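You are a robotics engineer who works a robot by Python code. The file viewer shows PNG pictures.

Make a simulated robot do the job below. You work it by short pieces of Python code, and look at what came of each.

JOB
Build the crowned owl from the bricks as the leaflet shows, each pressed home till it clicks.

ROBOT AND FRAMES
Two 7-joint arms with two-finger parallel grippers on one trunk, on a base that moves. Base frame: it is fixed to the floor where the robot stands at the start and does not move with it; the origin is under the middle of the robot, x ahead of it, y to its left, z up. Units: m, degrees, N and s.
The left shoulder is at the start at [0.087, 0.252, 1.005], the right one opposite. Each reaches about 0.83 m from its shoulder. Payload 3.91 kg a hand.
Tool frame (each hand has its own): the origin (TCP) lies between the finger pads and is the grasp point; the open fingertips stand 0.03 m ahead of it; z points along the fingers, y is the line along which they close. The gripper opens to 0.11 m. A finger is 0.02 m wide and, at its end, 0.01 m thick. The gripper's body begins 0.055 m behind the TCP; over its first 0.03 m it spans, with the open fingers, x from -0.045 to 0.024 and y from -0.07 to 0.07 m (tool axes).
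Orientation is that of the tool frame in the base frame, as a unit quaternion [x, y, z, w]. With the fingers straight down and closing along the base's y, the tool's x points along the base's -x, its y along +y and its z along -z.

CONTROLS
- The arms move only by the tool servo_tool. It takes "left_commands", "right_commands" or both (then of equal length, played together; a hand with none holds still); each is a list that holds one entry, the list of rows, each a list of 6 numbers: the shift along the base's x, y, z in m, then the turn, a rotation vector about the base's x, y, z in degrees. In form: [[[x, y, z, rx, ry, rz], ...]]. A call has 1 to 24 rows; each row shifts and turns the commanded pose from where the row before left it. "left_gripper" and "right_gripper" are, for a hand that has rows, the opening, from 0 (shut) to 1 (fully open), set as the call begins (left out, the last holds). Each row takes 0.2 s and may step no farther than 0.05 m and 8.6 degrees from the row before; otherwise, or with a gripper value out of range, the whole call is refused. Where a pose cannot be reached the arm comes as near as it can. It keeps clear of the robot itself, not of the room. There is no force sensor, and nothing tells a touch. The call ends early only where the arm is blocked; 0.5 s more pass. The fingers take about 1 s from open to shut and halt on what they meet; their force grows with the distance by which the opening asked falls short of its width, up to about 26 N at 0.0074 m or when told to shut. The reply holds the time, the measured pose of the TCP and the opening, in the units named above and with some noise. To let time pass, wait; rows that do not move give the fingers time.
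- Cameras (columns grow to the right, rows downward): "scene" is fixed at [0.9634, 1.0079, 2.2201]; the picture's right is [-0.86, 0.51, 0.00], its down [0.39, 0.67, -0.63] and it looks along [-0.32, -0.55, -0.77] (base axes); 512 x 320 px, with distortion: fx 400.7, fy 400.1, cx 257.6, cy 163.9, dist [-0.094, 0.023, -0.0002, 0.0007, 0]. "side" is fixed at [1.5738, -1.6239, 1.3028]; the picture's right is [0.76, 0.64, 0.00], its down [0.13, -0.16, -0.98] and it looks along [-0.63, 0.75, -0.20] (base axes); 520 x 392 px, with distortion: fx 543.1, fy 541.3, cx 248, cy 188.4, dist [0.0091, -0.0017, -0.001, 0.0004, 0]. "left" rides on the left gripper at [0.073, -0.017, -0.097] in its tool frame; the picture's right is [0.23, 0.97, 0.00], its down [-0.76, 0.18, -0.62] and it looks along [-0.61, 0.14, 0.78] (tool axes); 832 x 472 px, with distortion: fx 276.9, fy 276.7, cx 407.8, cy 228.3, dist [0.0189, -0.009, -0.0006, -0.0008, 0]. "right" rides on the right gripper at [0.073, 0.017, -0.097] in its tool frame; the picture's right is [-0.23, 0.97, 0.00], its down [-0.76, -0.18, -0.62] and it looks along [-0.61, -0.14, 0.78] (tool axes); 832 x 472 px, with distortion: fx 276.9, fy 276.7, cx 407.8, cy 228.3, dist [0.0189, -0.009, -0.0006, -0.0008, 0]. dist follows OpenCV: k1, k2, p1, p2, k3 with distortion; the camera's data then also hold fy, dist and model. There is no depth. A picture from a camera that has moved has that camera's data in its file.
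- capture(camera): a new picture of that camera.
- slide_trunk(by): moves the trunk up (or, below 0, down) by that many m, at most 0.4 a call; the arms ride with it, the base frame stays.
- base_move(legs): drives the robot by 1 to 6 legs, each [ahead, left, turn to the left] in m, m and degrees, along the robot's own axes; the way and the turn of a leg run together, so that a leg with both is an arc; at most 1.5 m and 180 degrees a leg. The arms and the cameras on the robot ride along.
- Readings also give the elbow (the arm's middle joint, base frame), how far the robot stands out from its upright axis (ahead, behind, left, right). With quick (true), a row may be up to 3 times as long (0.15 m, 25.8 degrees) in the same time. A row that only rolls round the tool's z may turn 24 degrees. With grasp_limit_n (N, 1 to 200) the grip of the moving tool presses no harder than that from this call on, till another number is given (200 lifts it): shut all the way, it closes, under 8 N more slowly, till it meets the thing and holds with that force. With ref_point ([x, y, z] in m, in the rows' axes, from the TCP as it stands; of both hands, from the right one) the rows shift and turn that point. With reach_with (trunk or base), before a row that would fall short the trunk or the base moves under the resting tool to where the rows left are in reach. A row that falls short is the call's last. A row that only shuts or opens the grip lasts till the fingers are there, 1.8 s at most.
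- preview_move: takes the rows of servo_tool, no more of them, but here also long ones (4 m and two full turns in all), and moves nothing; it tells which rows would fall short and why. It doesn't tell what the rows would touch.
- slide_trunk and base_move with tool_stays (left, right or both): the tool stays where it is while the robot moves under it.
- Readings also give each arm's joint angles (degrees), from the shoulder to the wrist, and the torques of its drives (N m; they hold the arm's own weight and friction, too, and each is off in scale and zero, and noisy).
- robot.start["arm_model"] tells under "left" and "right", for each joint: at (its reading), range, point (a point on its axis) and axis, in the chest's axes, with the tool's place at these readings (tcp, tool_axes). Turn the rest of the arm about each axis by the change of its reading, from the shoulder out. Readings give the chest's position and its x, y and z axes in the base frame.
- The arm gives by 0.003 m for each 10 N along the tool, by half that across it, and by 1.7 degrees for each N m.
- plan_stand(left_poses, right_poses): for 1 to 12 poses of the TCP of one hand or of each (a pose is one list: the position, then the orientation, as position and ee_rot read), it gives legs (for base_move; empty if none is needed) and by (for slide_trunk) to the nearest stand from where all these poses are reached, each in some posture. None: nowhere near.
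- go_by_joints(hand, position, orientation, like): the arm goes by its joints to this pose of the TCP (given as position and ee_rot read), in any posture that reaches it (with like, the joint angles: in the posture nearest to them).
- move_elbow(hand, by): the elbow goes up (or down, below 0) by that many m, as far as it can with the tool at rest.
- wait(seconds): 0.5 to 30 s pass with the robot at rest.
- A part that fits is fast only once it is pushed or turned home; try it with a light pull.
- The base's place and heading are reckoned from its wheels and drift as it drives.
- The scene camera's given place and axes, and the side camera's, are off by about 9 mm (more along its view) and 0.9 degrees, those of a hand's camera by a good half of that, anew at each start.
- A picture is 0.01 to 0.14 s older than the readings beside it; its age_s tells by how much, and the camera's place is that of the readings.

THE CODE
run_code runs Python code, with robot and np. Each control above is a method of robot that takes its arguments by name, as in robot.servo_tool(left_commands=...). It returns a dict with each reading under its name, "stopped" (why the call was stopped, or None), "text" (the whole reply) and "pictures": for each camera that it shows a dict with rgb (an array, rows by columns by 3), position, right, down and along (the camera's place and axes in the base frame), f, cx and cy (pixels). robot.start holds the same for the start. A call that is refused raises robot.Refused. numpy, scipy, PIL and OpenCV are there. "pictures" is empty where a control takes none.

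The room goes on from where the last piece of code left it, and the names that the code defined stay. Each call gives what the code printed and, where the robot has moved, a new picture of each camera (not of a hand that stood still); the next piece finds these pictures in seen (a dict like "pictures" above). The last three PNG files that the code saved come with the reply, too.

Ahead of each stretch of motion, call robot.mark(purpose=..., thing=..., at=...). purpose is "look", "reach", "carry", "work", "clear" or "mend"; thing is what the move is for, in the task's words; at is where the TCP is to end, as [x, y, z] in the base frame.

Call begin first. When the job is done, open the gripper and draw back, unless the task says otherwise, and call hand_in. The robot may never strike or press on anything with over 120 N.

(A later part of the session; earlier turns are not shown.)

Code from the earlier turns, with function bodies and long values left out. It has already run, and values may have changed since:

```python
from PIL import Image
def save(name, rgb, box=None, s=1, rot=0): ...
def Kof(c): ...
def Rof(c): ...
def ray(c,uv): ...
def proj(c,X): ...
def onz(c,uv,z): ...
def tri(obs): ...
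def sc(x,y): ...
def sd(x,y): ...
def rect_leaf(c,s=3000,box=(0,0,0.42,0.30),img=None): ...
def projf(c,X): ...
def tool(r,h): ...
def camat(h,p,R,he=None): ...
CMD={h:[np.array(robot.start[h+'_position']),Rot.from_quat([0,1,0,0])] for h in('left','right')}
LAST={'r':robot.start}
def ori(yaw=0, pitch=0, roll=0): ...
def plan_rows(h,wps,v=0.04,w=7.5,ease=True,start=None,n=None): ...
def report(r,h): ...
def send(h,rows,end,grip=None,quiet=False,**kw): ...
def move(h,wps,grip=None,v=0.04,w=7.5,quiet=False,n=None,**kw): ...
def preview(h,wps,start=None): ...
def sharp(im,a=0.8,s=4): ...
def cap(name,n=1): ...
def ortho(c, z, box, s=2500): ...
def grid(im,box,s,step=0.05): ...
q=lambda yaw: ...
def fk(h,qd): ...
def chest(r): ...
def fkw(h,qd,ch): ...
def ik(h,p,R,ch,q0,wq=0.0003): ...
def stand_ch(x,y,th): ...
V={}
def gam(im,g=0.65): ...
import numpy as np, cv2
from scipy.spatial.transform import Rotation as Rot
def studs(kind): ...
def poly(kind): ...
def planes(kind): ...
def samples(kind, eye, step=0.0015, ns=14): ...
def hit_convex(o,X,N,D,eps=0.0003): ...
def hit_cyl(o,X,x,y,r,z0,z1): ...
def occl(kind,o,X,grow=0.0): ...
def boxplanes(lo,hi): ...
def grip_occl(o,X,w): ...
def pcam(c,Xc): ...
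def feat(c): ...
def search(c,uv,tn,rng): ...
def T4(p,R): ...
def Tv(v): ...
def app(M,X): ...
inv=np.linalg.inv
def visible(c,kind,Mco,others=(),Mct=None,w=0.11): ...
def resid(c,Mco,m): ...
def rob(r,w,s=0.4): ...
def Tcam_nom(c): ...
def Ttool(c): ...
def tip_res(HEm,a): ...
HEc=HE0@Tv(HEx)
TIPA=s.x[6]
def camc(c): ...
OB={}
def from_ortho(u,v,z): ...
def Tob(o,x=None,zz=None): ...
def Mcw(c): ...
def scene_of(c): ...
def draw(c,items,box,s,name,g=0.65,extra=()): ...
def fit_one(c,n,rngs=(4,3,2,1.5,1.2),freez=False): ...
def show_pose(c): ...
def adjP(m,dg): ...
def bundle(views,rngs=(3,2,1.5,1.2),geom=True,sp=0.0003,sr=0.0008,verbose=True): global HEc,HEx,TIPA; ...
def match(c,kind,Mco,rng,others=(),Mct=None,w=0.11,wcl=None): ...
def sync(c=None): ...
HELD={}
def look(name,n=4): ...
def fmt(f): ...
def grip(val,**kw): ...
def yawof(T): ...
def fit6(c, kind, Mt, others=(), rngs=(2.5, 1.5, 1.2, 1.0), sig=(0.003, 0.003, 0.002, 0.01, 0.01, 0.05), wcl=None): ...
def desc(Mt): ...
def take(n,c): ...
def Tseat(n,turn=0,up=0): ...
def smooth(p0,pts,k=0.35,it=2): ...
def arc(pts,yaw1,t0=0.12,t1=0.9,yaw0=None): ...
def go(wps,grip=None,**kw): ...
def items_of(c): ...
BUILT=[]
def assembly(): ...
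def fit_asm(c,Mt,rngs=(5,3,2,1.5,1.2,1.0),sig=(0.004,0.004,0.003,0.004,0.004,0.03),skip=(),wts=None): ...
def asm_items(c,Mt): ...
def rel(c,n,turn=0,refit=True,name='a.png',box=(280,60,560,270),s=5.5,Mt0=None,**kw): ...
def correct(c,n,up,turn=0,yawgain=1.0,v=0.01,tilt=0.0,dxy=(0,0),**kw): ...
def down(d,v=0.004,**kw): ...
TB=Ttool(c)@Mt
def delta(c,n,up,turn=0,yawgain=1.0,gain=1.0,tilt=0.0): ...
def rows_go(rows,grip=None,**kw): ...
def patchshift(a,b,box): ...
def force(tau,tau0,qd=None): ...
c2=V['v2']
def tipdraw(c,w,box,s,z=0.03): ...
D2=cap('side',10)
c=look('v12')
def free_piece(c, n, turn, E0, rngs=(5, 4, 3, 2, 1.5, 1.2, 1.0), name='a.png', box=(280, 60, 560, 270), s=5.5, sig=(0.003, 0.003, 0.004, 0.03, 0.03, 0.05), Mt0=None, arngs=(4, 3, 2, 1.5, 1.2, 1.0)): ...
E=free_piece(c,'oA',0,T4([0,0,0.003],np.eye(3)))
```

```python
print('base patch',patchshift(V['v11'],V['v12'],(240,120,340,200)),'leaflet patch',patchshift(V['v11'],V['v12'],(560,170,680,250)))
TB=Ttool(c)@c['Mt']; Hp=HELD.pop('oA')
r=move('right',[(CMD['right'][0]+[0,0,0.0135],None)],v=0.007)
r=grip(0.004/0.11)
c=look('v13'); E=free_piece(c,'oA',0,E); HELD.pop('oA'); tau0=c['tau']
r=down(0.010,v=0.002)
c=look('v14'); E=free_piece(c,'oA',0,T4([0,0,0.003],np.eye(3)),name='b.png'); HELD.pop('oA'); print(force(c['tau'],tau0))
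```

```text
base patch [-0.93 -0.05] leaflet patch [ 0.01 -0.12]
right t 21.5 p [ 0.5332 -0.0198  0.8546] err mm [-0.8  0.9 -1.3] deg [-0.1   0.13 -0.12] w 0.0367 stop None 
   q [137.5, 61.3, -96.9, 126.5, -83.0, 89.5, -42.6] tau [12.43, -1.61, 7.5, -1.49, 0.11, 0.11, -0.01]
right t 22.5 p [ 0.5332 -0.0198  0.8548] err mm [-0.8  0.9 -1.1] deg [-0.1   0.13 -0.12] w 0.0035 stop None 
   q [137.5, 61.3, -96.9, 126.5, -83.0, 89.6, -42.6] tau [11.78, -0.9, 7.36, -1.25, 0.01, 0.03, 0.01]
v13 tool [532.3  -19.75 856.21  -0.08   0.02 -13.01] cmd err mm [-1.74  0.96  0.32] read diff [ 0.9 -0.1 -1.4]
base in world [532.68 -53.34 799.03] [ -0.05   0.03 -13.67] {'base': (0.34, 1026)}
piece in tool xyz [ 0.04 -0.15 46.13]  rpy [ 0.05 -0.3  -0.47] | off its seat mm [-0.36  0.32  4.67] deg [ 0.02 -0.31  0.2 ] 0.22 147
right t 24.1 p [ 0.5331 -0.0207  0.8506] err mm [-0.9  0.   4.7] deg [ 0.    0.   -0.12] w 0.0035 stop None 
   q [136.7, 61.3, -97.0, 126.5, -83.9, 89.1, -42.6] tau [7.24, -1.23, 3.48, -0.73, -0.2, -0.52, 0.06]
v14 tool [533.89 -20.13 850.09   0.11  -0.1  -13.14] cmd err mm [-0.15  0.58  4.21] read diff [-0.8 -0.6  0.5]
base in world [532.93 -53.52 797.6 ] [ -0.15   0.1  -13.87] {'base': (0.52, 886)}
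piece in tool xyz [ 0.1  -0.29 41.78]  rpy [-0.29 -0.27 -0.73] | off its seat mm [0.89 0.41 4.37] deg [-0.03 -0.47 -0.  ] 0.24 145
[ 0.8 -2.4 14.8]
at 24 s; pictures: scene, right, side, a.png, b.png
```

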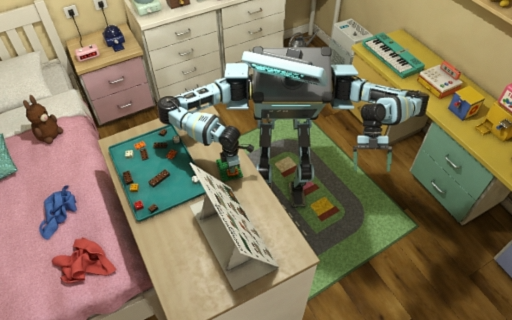

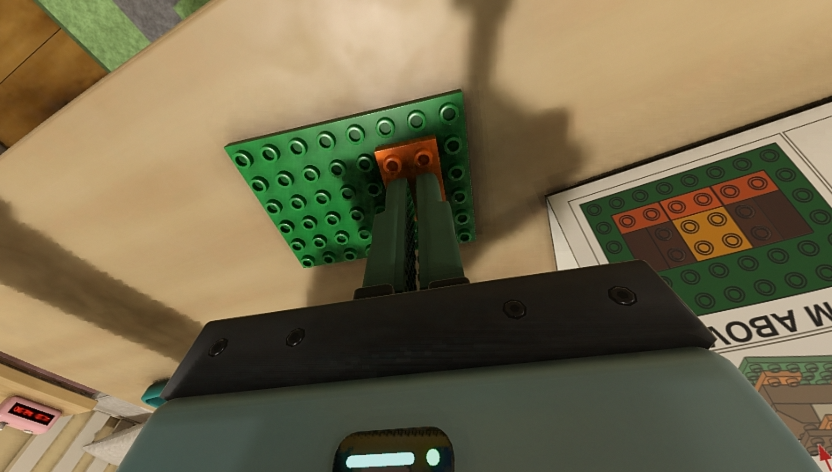

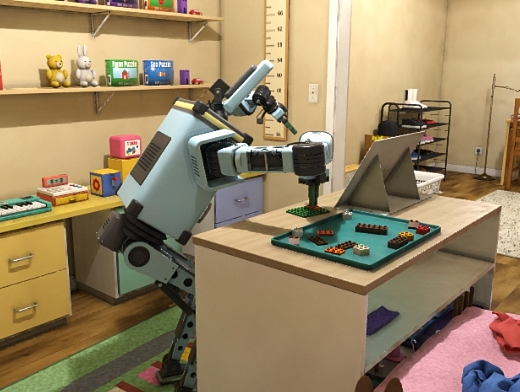

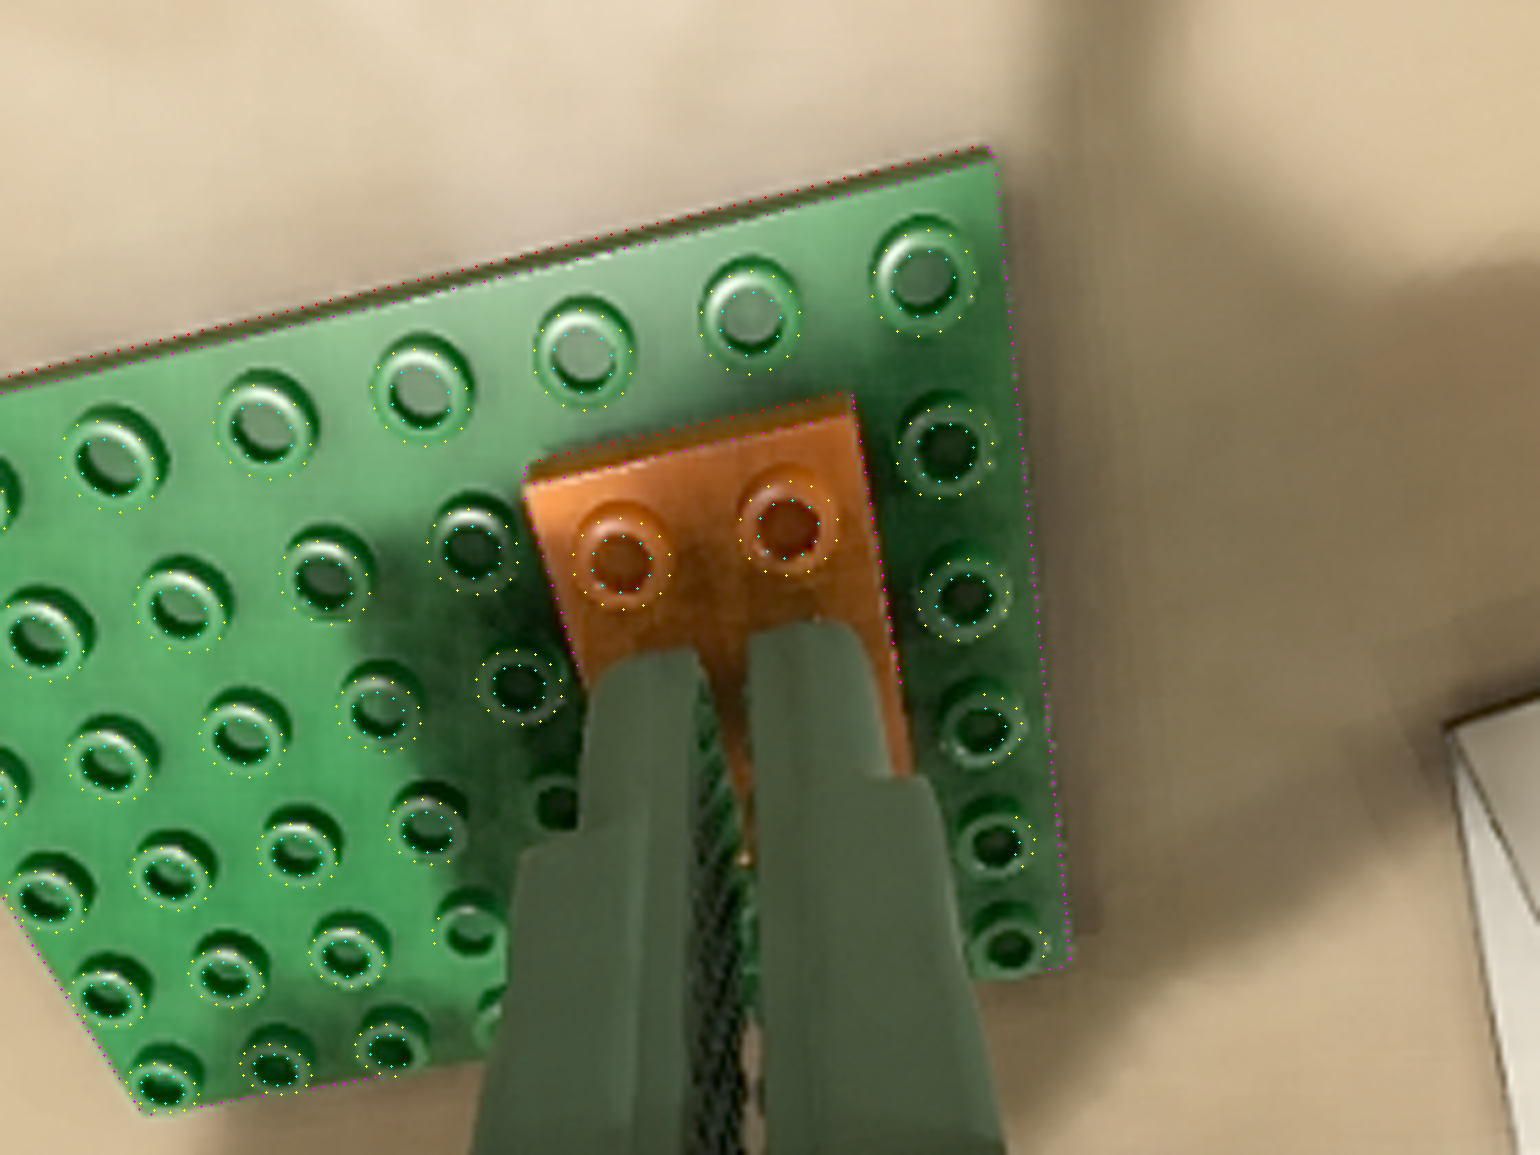

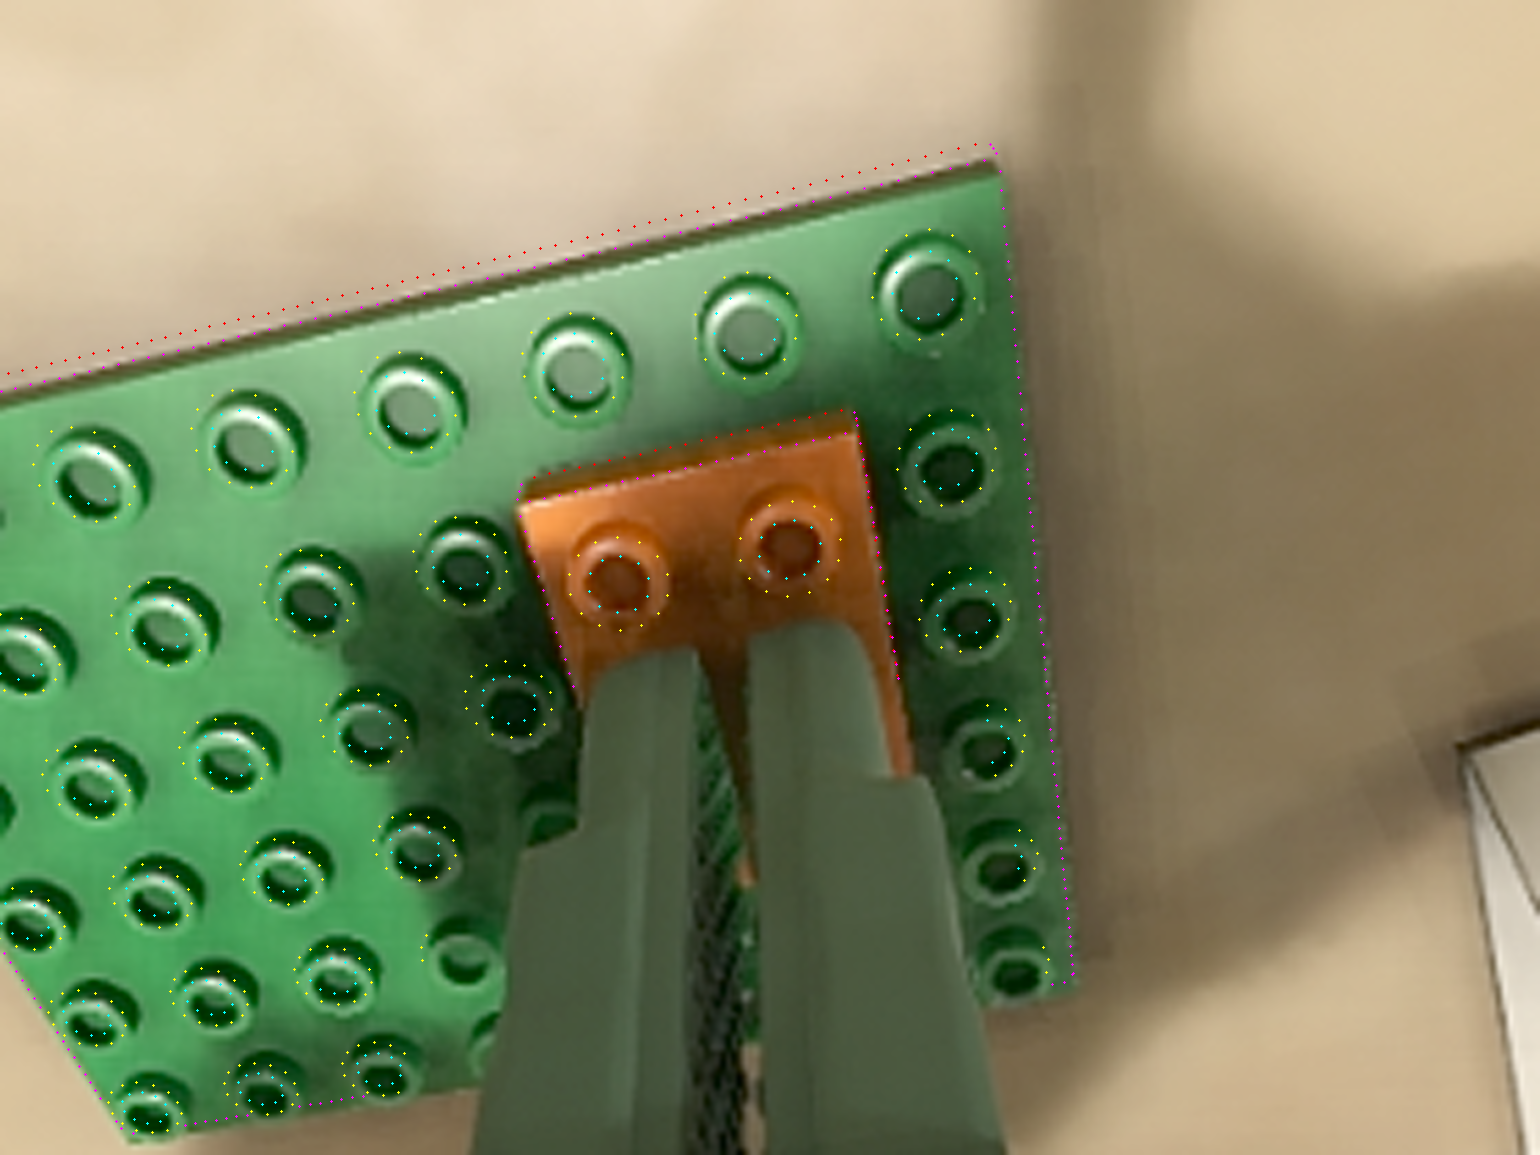

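```python
def score_pts(c,Xc,Tc,wt):
    if 'GX' not in c:
        F=feat(c); c['GX']=[(cv2.Sobel(f,cv2.CV_32F,1,0,ksize=3)/8,cv2.Sobel(f,cv2.CV_32F,0,1,ksize=3)/8) for f in F]
    uv=pcam(c,Xc); t=pcam(c,Xc+Tc*1e-4)-uv; t/=np.linalg.norm(t,axis=1,keepdims=True)+1e-12
    u=uv[:,0].astype(np.float32)[None];v=uv[:,1].astype(np.float32)[None]; g=0
    for gx,gy in c['GX']: g=g+(cv2.remap(gy,u,v,cv2.INTER_LINEAR)[0]*t[:,0]-cv2.remap(gx,u,v,cv2.INTER_LINEAR)[0]*t[:,1])**2
    return float((np.sqrt(np.sqrt(g))*wt).sum()/wt.sum())
def coarse(c,parts,Mt,others=(),rx=0.003,rz=0.003,st=0.0005,yaws=(0,)):
    # parts: [(kind,T in the body frame)]; grid search of the body's place
    Hi=inv(HEc); Mc=Hi@Mt; Ps=[];Ts=[];Ws=[]
    for i,(k,T) in enumerate(parts):
        Pp,Tt,C,uv=visible(c,k,Mc@T,list(others)+[(k2,Mc@T2) for j,(k2,T2) in enumerate(parts) if j!=i],Hi,c['w'])
        Ps.append(app(T,Pp));Ts.append(Tt@T[:3,:3].T);Ws.append(np.array([1,0.6,1,0.8])[C])
    Pp=np.concatenate(Ps);Tt=np.concatenate(Ts);W=np.concatenate(Ws)
    if len(Pp)>900: k=np.random.RandomState(0).choice(len(Pp),900,replace=False); Pp,Tt,W=Pp[k],Tt[k],W[k]
    eye=inv(Mc)[:3,3]; d=(Pp.mean(0)-eye); d=d/abs(d[2])
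    best=(-1,None)
    for a in yaws:
      for dz in np.arange(-rz,rz+1e-9,0.001):
        for dx in np.arange(-rx,rx+1e-9,st):
            for dy in np.arange(-rx,rx+1e-9,st):
                D=Tv(np.r_[np.array([dx,dy,0])+d*dz,0,0,np.radians(a)]); M=Mc@D
                s_=score_pts(c,app(M,Pp),Tt@M[:3,:3].T,W)
                if s_>best[0]: best=(s_,D)
    return Mt@best[1],best[0]
_fit_asm=fit_asm
def fit_asm(c,Mt,rngs=None,rx=0.003,yaws=(0,),**kw):
    M,s_=coarse(c,[(k,T) for n,k,T in assembly()],Mt,[(OB[n]['k'],inv(HEc)@M) for n,M in HELD.items()],rx=rx,rz=0.002,yaws=yaws)
    return _fit_asm(c,M,rngs=(1.5,1.2,1.0,1.0),**kw)
def free_piece(c,n,turn,E0,name='a.png',box=(280,60,560,270),s=5.5,sig=(0.003,0.003,0.004,0.02,0.02,0.05),rz=0.004,**kw):
    Mt0=inv(Ttool(c))@TB; HELD[n]=Mt0@Tseat(n,turn)@E0
    Mt,info=fit_asm(c,Mt0,**kw); c['Mt']=Mt; oth=[(k,inv(HEc)@Mt@T) for _,k,T in assembly()]
    M,s_=coarse(c,[(OB[n]['k'],np.eye(4))],Mt@Tseat(n,turn)@E0,oth,rx=0.0025,rz=rz)
    f=fit6(c,OB[n]['k'],M,oth,rngs=(1.5,1.2,1.0,1.0),sig=sig); HELD[n]=f[0]
    E=inv(Mt@Tseat(n,turn))@f[0]; c['E']=E; W=Ttool(c)@Mt
    print('base in world',(W[:3,3]*1e3).round(2),Rot.from_matrix(W[:3,:3]).as_euler('xyz',degrees=True).round(2),info)
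    print('piece',desc(f[0]),'| off its seat mm',(E[:3,3]*1e3).round(2),'deg',Rot.from_matrix(E[:3,:3]).as_euler('xyz',degrees=True).round(2),round(f[1],2),f[2])
    if name: draw(c,asm_items(c,Mt),box,s,name)
    c['piece']=HELD.pop(n); return E
UP=lambda z:T4([0,0,z],np.eye(3))
E=free_piece(V['v14'],'oA',0,UP(0.003),name=None)
r=down(0.005,v=0.002)
c=look('v15'); E=free_piece(c,'oA',0,UP(0.002)); print(force(c['tau'],tau0))
```

```text
base in world [534.34 -53.7  798.03] [ -0.03  -0.   -13.81] {'base': (0.34, 1028)}
piece in tool xyz [ 0.12 -0.28 41.82]  rpy [-0.2  -0.16 -0.7 ] | off its seat mm [-0.49  0.29  3.86] deg [-0.06 -0.25 -0.04] 0.24 145
right t 25.0 p [ 0.5338 -0.0185  0.8461] err mm [-0.2  2.2  5.2] deg [ 0.21 -0.14 -0.12] w 0.0035 stop None 
   q [136.3, 61.3, -97.1, 126.6, -84.5, 88.8, -42.5] tau [5.38, -1.26, 2.29, -0.72, -0.22, -0.65, -0.01]
v15 tool [531.44 -20.12 848.16   0.17  -0.17 -13.1 ] cmd err mm [-2.6   0.59  7.27] read diff [ 2.4  1.6 -2.1]
base in world [531.92 -53.69 798.97] [ -0.04   0.01 -13.78] {'base': (0.33, 1023)}
piece in tool xyz [ 0.06 -0.32 41.81]  rpy [-0.34 -0.15 -0.75] | off its seat mm [-0.4   0.28  1.01] deg [-0.13 -0.32 -0.08] 0.24 144
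[ 1.  -3.1 19.8]
at 25 s; pictures: scene, side, a.png
```

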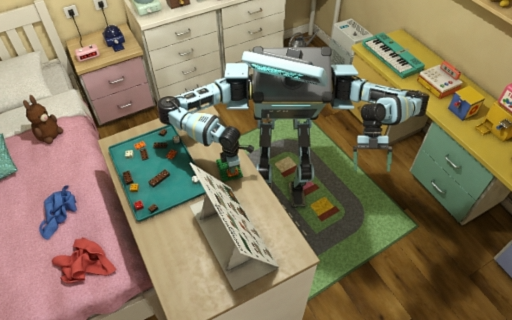

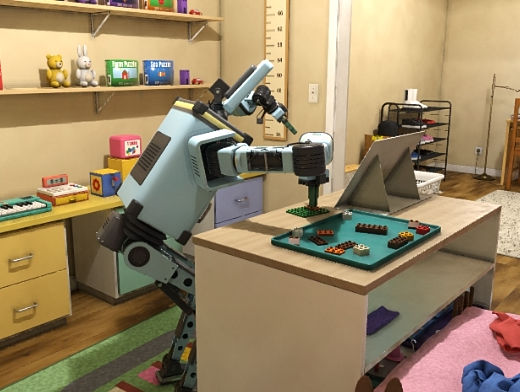

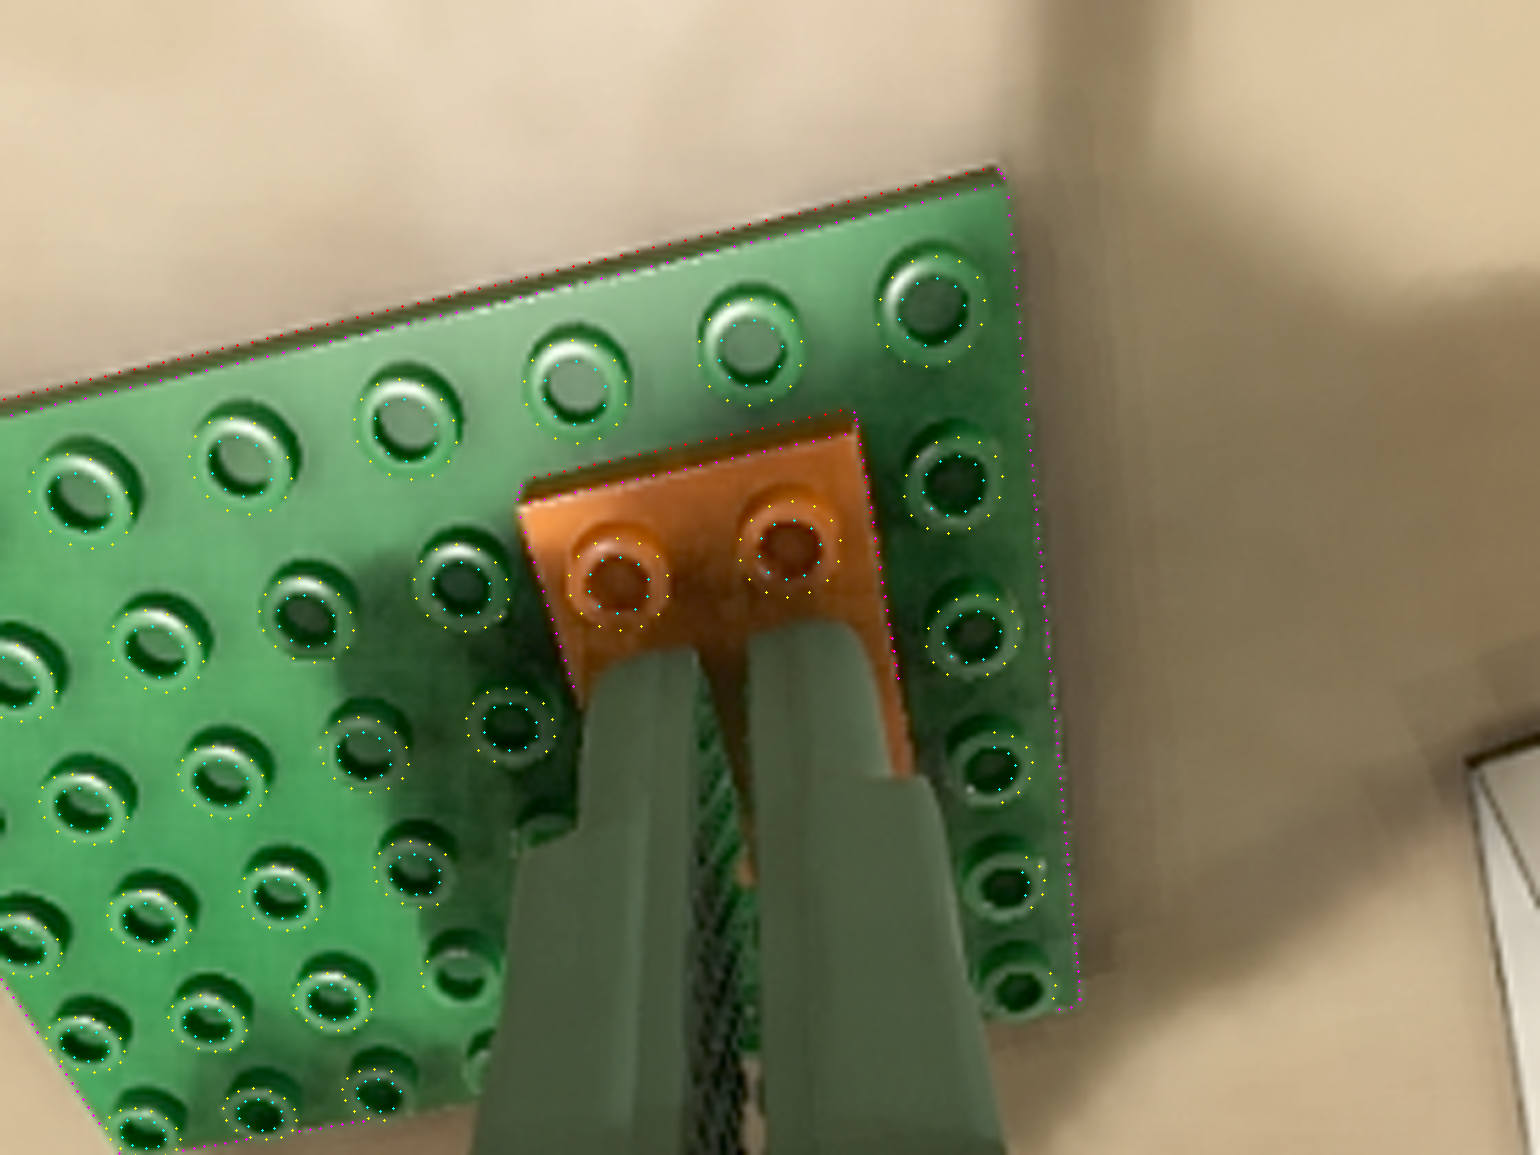

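```python
r=down(0.005,v=0.002)
c=look('v16'); E=free_piece(c,'oA',0,UP(0.0005),rz=0.002); print(force(c['tau'],tau0))
```

```text
right t 26.0 p [ 0.5337 -0.0186  0.846 ] err mm [-0.3  2.1 10.1] deg [ 0.32 -0.27 -0.12] w 0.0035 stop None 
   q [136.1, 61.3, -97.0, 126.6, -84.6, 88.8, -42.5] tau [1.94, -2.11, -0.57, -0.28, -0.35, -0.96, 0.05]
v16 tool [531.39 -20.16 848.1    0.28  -0.23 -13.11] cmd err mm [-2.65  0.56 12.22] read diff [ 2.3  1.6 -2.1]
base in world [531.91 -53.63 799.03] [ -0.03   0.02 -13.77] {'base': (0.33, 1029)}
piece in tool xyz [ 0.07 -0.33 41.79]  rpy [-0.38 -0.05 -0.74] | off its seat mm [-0.37  0.26  0.91] deg [-0.06 -0.3  -0.08] 0.24 143
[ 1.6 -4.5 30.6]
at 26 s; pictures: scene, side, a.png
```

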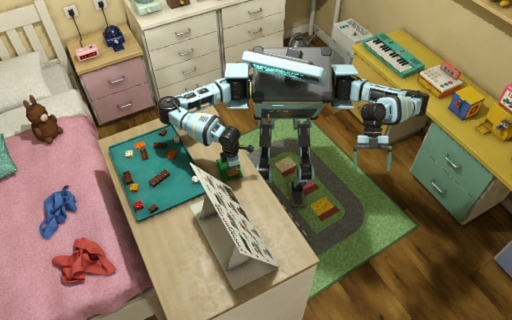

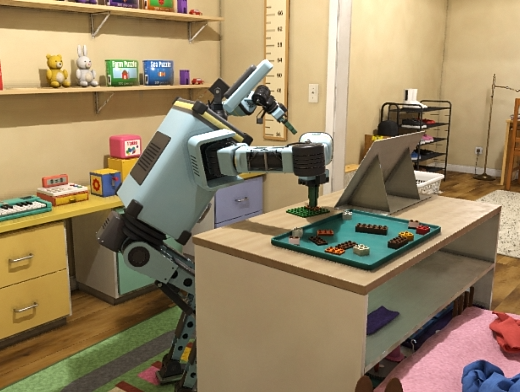

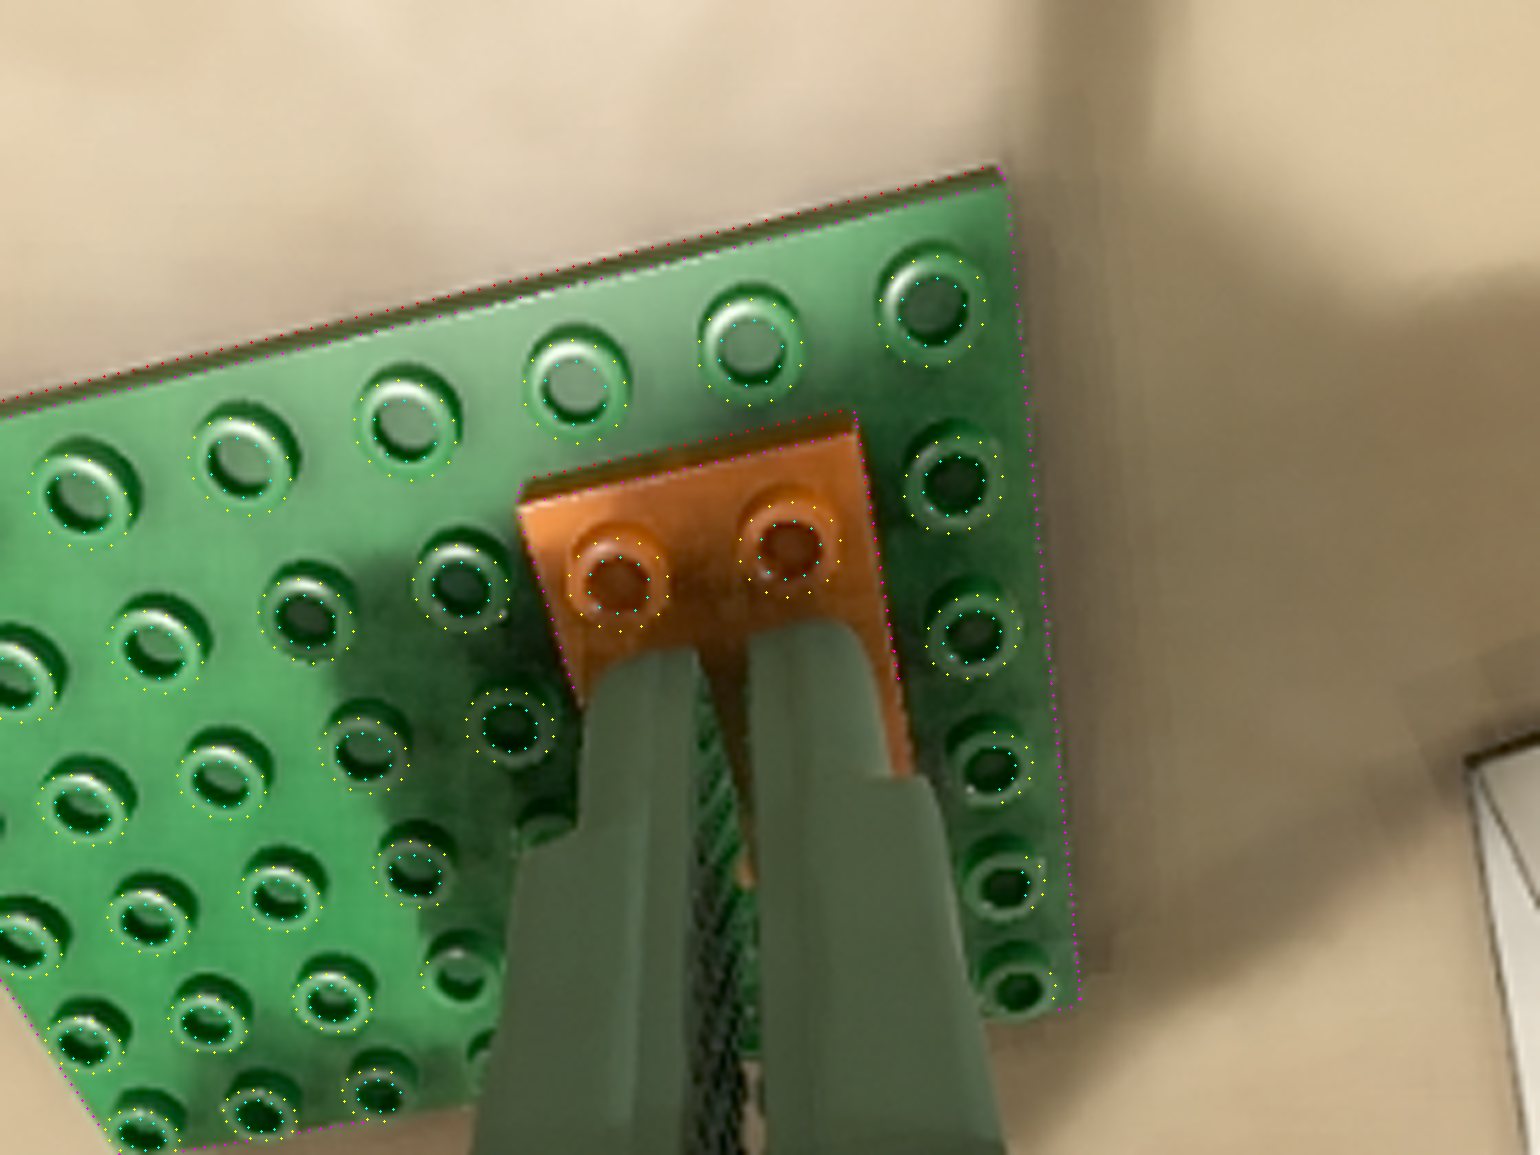

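```python
TB=Ttool(V['v13'])@V['v13']['Mt']; TB[:3,:3]=Rot.from_euler('z',-13.78,degrees=True).as_matrix(); TB[:2,3]=[0.5330,-0.0536]
def zto(z,v=0.007,**kw): p=CMD['right'][0].copy(); p[2]=z; return move('right',[(p,None)],v=v,**kw)
def hgt(c): return round(float(inv(c['Mt'])[2,3])*1e3,2)
robot.mark(purpose='work',thing='first orange 2x3 plate (left foot): light pull',at=[float(CMD['right'][0][0]),float(CMD['right'][0][1]),0.8428])
r=zto(0.8505)
r=rows_go([[0]*6,[0]*6,[0,0,-0.003,0,0,0],[0,0,-0.003,0,0,0],[0,0,-0.0017,0,0,0]],grip=0.040/0.11)
c=look('v17'); E=free_piece(c,'oA',0,UP(0.0005),rz=0.002); print('tool over base',hgt(c),force(c['tau'],tau0))
```

```text
right t 27.2 p [ 0.5327 -0.0189  0.8488] err mm [-1.3  1.8 -1.7] deg [ 0.01  0.11 -0.11] w 0.0035 stop None 
   q [137.1, 61.3, -97.9, 126.6, -84.0, 88.6, -42.6] tau [12.51, -0.83, 7.16, -1.05, 0.02, 0.06, 0.0]
right t 28.9 p [ 0.5335 -0.0198  0.841 ] err mm [-0.5  0.9 -1.8] deg [ 0.01  0.11 -0.11] w 0.0398 stop None 
   q [136.1, 61.3, -98.3, 126.6, -85.0, 87.9, -42.5] tau [11.96, -1.2, 7.19, -0.81, -0.03, 0.0, 0.03]
v17 tool [532.9  -19.63 841.26  -0.13   0.22 -13.08] cmd err mm [-1.14  1.08 -1.54] read diff [ 0.6 -0.2 -0.3]
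base in world [533.02 -53.12 798.08] [ -0.02   0.11 -13.71] {'base': (0.33, 946)}
piece in tool xyz [ 0.17 -0.18 36.13]  rpy [ 0.11  0.08 -0.64] | off its seat mm [-0.38  0.24  0.65] deg [-0.    0.19 -0.  ] 0.24 300
tool over base 43.17 [0.4 0.  0.2]
at 29 s; pictures: scene, right, side, a.png
```

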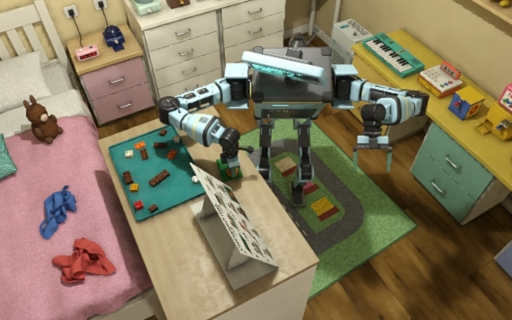

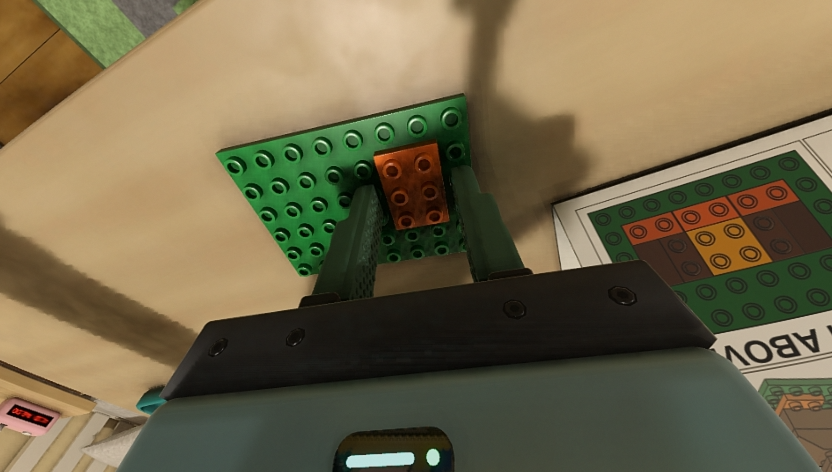

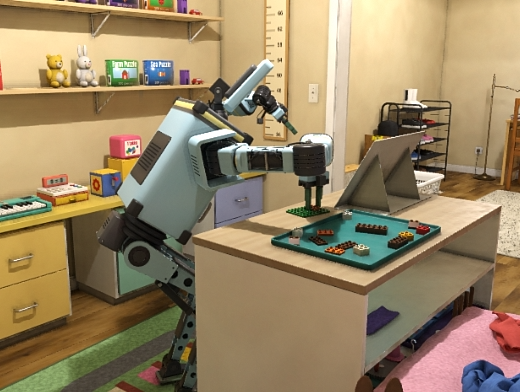

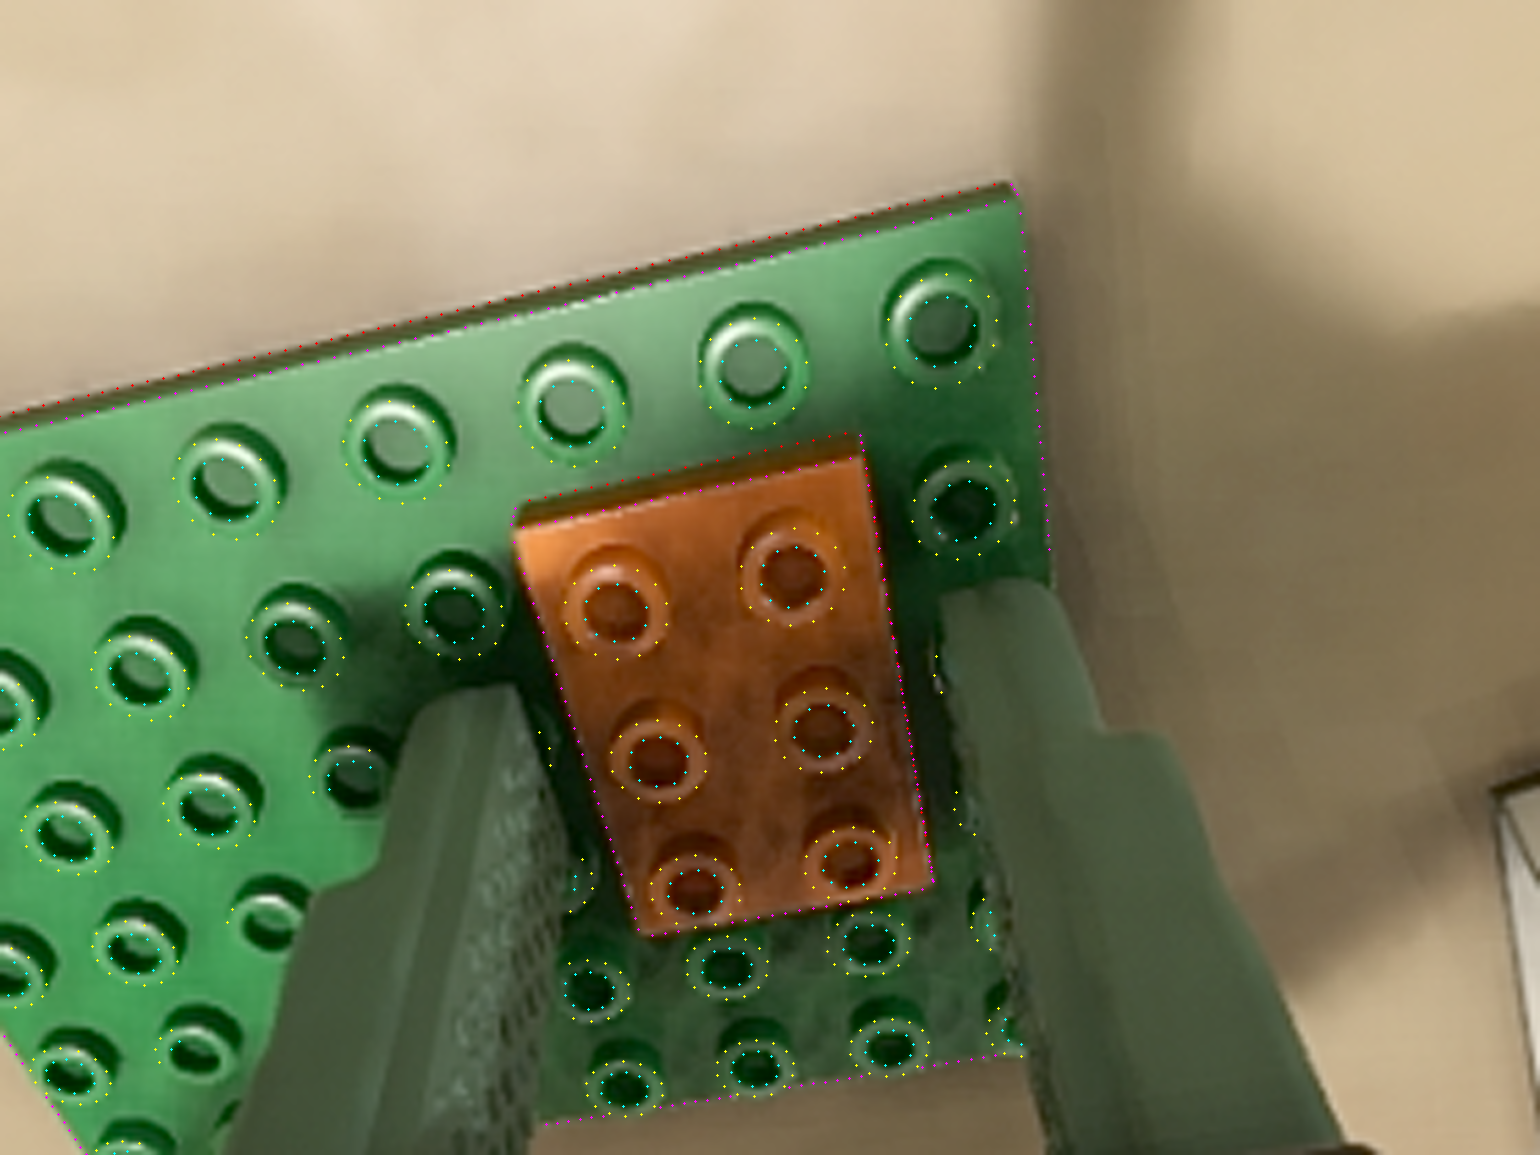

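```python
r=grip(0)
r=down(-0.003,v=0.0015)
c=look('v18'); E=free_piece(c,'oA',0,UP(0.0005),rz=0.003); print('tool over base',hgt(c),force(c['tau'],tau0))
print('base patch',patchshift(V['v17'],c,(240,120,340,200)),'leaflet patch',patchshift(V['v17'],c,(560,170,680,250)))
```

```text
right t 29.5 p [ 0.5335 -0.0198  0.8412] err mm [-0.5  0.9 -1.6] deg [ 0.01  0.11 -0.11] w 0.0307 stop None 
   q [136.1, 61.3, -98.3, 126.6, -85.0, 87.9, -42.5] tau [12.19, -1.04, 7.14, -1.05, -0.01, 0.05, 0.02]
right t 30.6 p [ 0.5328 -0.0194  0.8432] err mm [-1.2  1.3 -2.6] deg [ 0.01  0.11 -0.11] w 0.0303 stop None 
   q [136.4, 61.3, -98.1, 126.6, -84.7, 88.2, -42.6] tau [12.62, -0.99, 7.37, -1.25, 0.07, 0.12, -0.02]
v18 tool [533.12 -20.04 844.85  -0.04   0.13 -13.2 ] cmd err mm [-0.92  0.67 -0.95] read diff [-0.3  0.6 -1.6]
base in world [533.64 -53.38 801.44] [  0.06   0.1  -13.31] {'base': (0.33, 942)}
piece in tool xyz [-0.08 -0.19 36.62]  rpy [-0.24 -0.04 -0.38] | off its seat mm [-0.2   0.11  0.34] deg [-0.33 -0.02 -0.26] 0.24 238
tool over base 43.35 [-0.   0.5 -1.5]
base patch [0.32 0.9 ] leaflet patch [-2.49 -2.69]
at 31 s; pictures: scene, right, side, a.png
```

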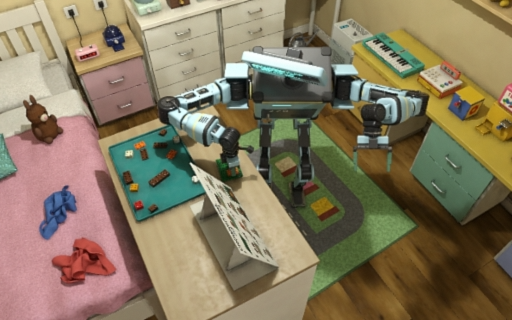

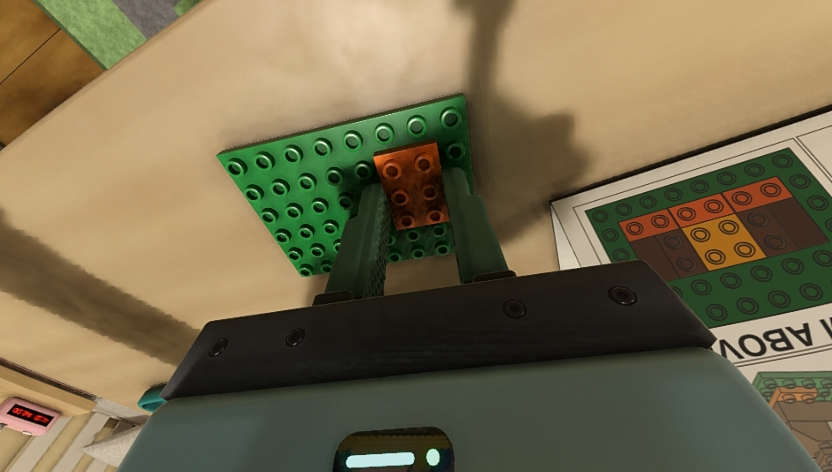

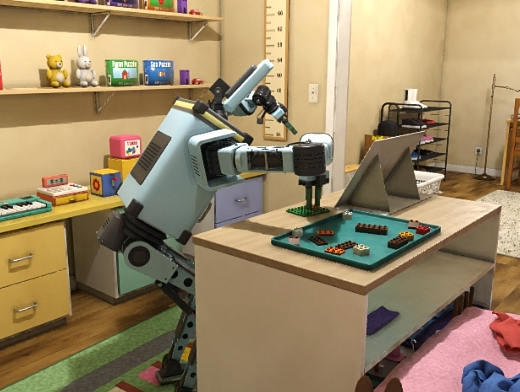

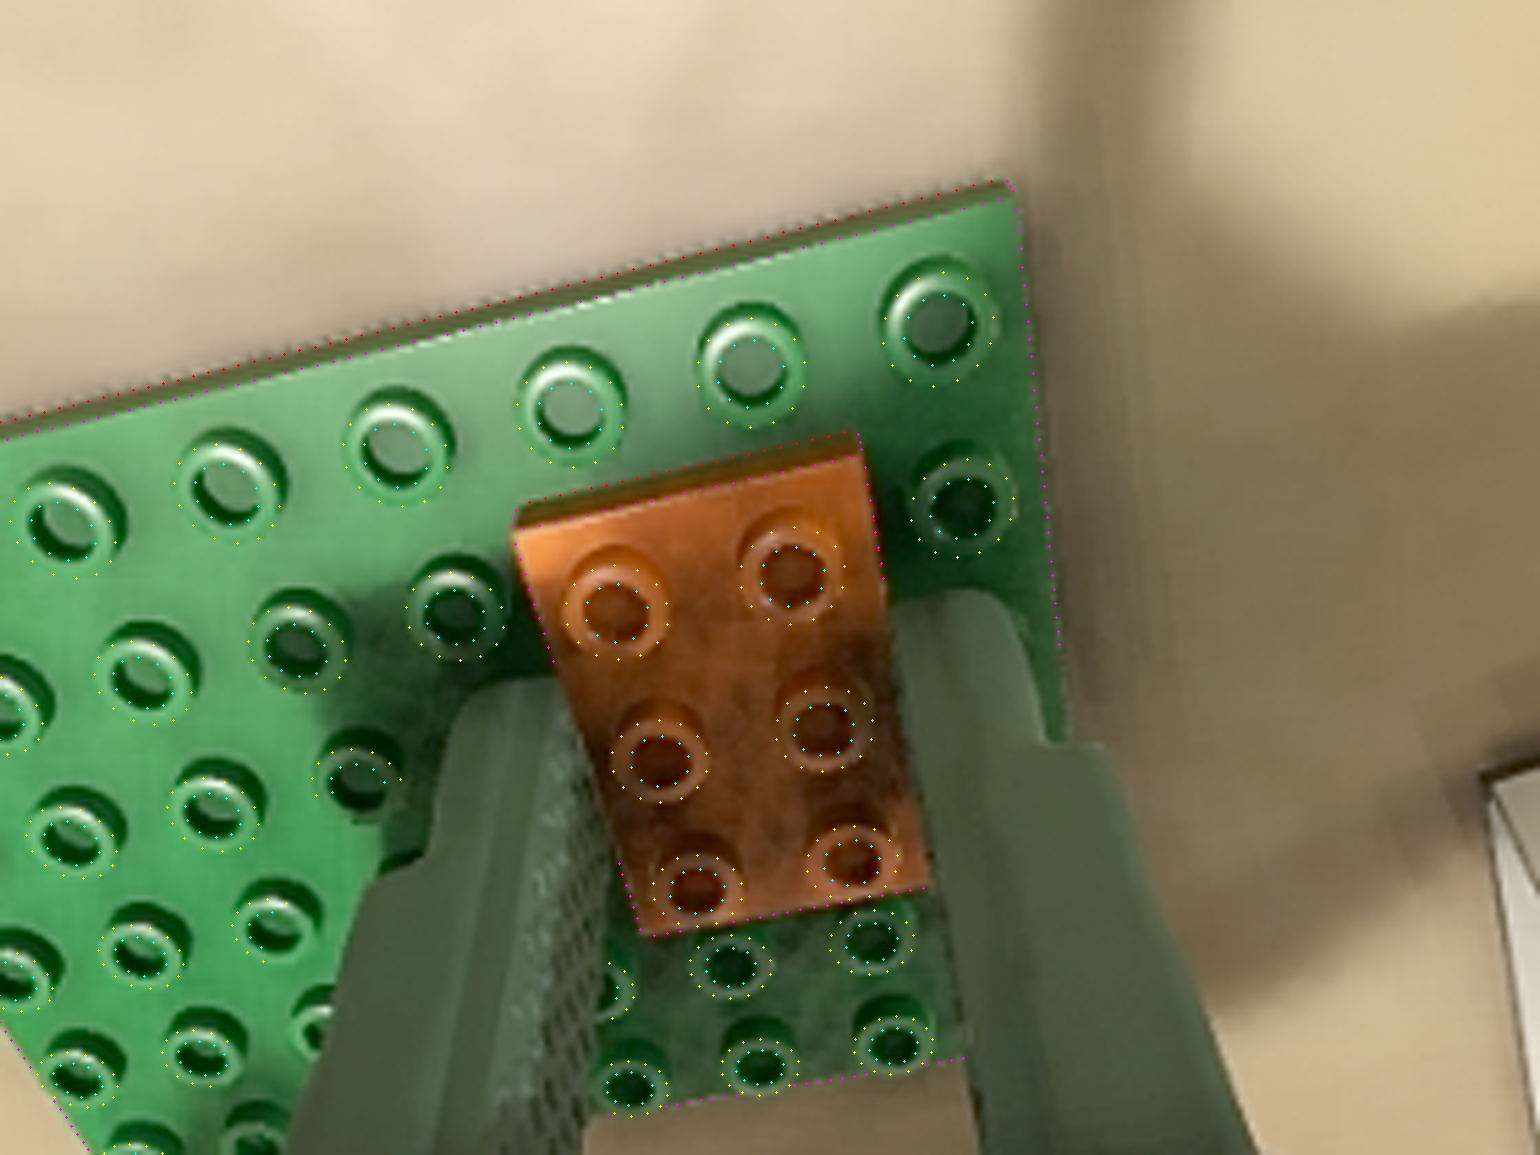

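```python
r=down(0.0031,v=0.0016)
robot.mark(purpose='clear',thing='first orange 2x3 plate (left foot)',at=(CMD['right'][0]+[0,0,0.05]).tolist())
r=grip(0.046/0.11)
c=look('v19'); BUILT.append(('oA',0)); OB_done={'oA':OB['oA']}
Mt,info=fit_asm(c,inv(Ttool(c))@TB); c['Mt']=Mt; W=Ttool(c)@Mt; print(W[:3,3],yawof(W),info,hgt(c))
def cmdT(): return T4(CMD['right'][0],CMD['right'][1].as_matrix())
def setTB(c):
    # base plate in the commanded frame (the commanded pose is steadier than the readings)
    global TB,TBc
    W=Ttool(c)@c['Mt']; TB=T4([W[0,3],W[1,3],0.7988],Rot.from_euler('z',yawof(W),degrees=True).as_matrix())
    W=cmdT()@c['Mt']; TBc=T4(W[:3,3],Rot.from_euler('z',yawof(W),degrees=True).as_matrix()); print('TB',TB[:3,3],round(yawof(TB),2),'in cmd frame',TBc[:3,3],round(yawof(TBc),2))
setTB(c)
def look(name,n=4):
    c=cap('right',n); r=LAST['r']; c['read']=tool(r,'right'); c['w']=r['right_grip_width']; c['q']=r['right_joint angles']; c['tau']=r['right_joint torques']; c['cmd']=cmdT()
    c['obs']=[k for k in OB if k not in HELD and k!='base' and k not in dict(BUILT)]; c['d']=np.zeros(6); V[name]=c
    print(name,'tool',show_pose(c),'cmd err mm',((Ttool(c)[:3,3]-CMD['right'][0])*1e3).round(2)); return c
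def see(c,n,rx=0.004,yaws=(-2,0,2),name='a.png',box=(300,90,540,260),s=6):
    oth=[v for m,v in scene_of(c).items() if m!=n]; k=OB[n]['k']
    M,s_=coarse(c,[(k,np.eye(4))],inv(Ttool(c))@Tob(OB[n]),oth,rx=rx,rz=0.001,yaws=yaws)
    f=fit6(c,k,M,oth,rngs=(1.5,1.2,1.0,1.0),sig=(0.003,0.003,0.001,0.003,0.003,0.05)); c['piece']=f[0]
    W=Ttool(c)@f[0]; print(n,desc(f[0]),round(f[1],2),f[2],'| world',(W[:3,3]*1e3).round(1),round(yawof(W),2))
    OB[n]['x']=np.array([W[0,3],W[1,3],np.radians(yawof(W))])
    it=scene_of(c); it[n]=(k,inv(HEc)@f[0])
    if name: draw(c,it,box,s,name)
    return f[0]
a=OB['oB']['x']; g=np.array([a[0]-0.001,a[1],0.849]); p0=CMD['right'][0]
robot.mark(purpose='reach',thing='second orange 2x3 plate (right foot)',at=[float(g[0]),float(g[1]),0.8406])
r=go(arc([[p0[0],p0[1],0.90],[g[0],g[1],0.90],g],np.degrees(a[2])),grip=0.05/0.11)
c=look('v20'); M=see(c,'oB')
```

```text
right t 31.3 p [ 0.5335 -0.0205  0.8405] err mm [-0.5  0.2 -2.2] deg [ 0.01  0.11 -0.11] w 0.0303 stop None 
   q [136.0, 61.3, -98.2, 126.6, -85.0, 87.9, -42.6] tau [11.41, -1.26, 6.78, -1.09, 0.06, 0.05, -0.02]
right t 31.8 p [ 0.5324 -0.02    0.8414] err mm [-1.6  0.7 -1.3] deg [ 0.01  0.11 -0.11] w 0.0458 stop None 
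   q [136.0, 61.3, -98.2, 126.6, -85.1, 87.9, -42.5] tau [12.53, -1.09, 7.19, -0.89, 0.11, 0.13, 0.03]
v19 tool [533.42 -19.15 840.82  -0.09   0.09 -13.1 ] cmd err mm [-0.62  1.57 -1.88] read diff [-1.  -0.9  0.6]
[ 0.5341 -0.0524  0.7981] -13.190942741030657 {'base': (0.34, 977), 'oA': (0.26, 300)} 42.69
TB [ 0.5341 -0.0524  0.7988] -13.19 in cmd frame [ 0.5349 -0.0539  0.8   ] -13.07
right t 34.5 p [ 0.7283 -0.2575  0.8493] err mm [-0.4  1.   0.3] deg [ 0.11  0.03 -0.27] w 0.0507 stop None 
   q [138.5, 107.6, -94.4, 117.9, -89.7, 99.1, -144.6] tau [3.08, -2.52, 7.66, -0.34, -0.06, 0.01, 0.0]
v20 tool [ 728.23 -257.98  849.2    -0.08    0.02   34.56] cmd err mm [-0.49  0.49  0.2 ]
oB in tool xyz [-0.59  0.4  43.7 ]  rpy [ 0.08 -0.    0.4 ] 0.24 304 | world [ 728.5 -257.4  805.5] 34.96
at 34 s; pictures: scene, right, side, a.png
```

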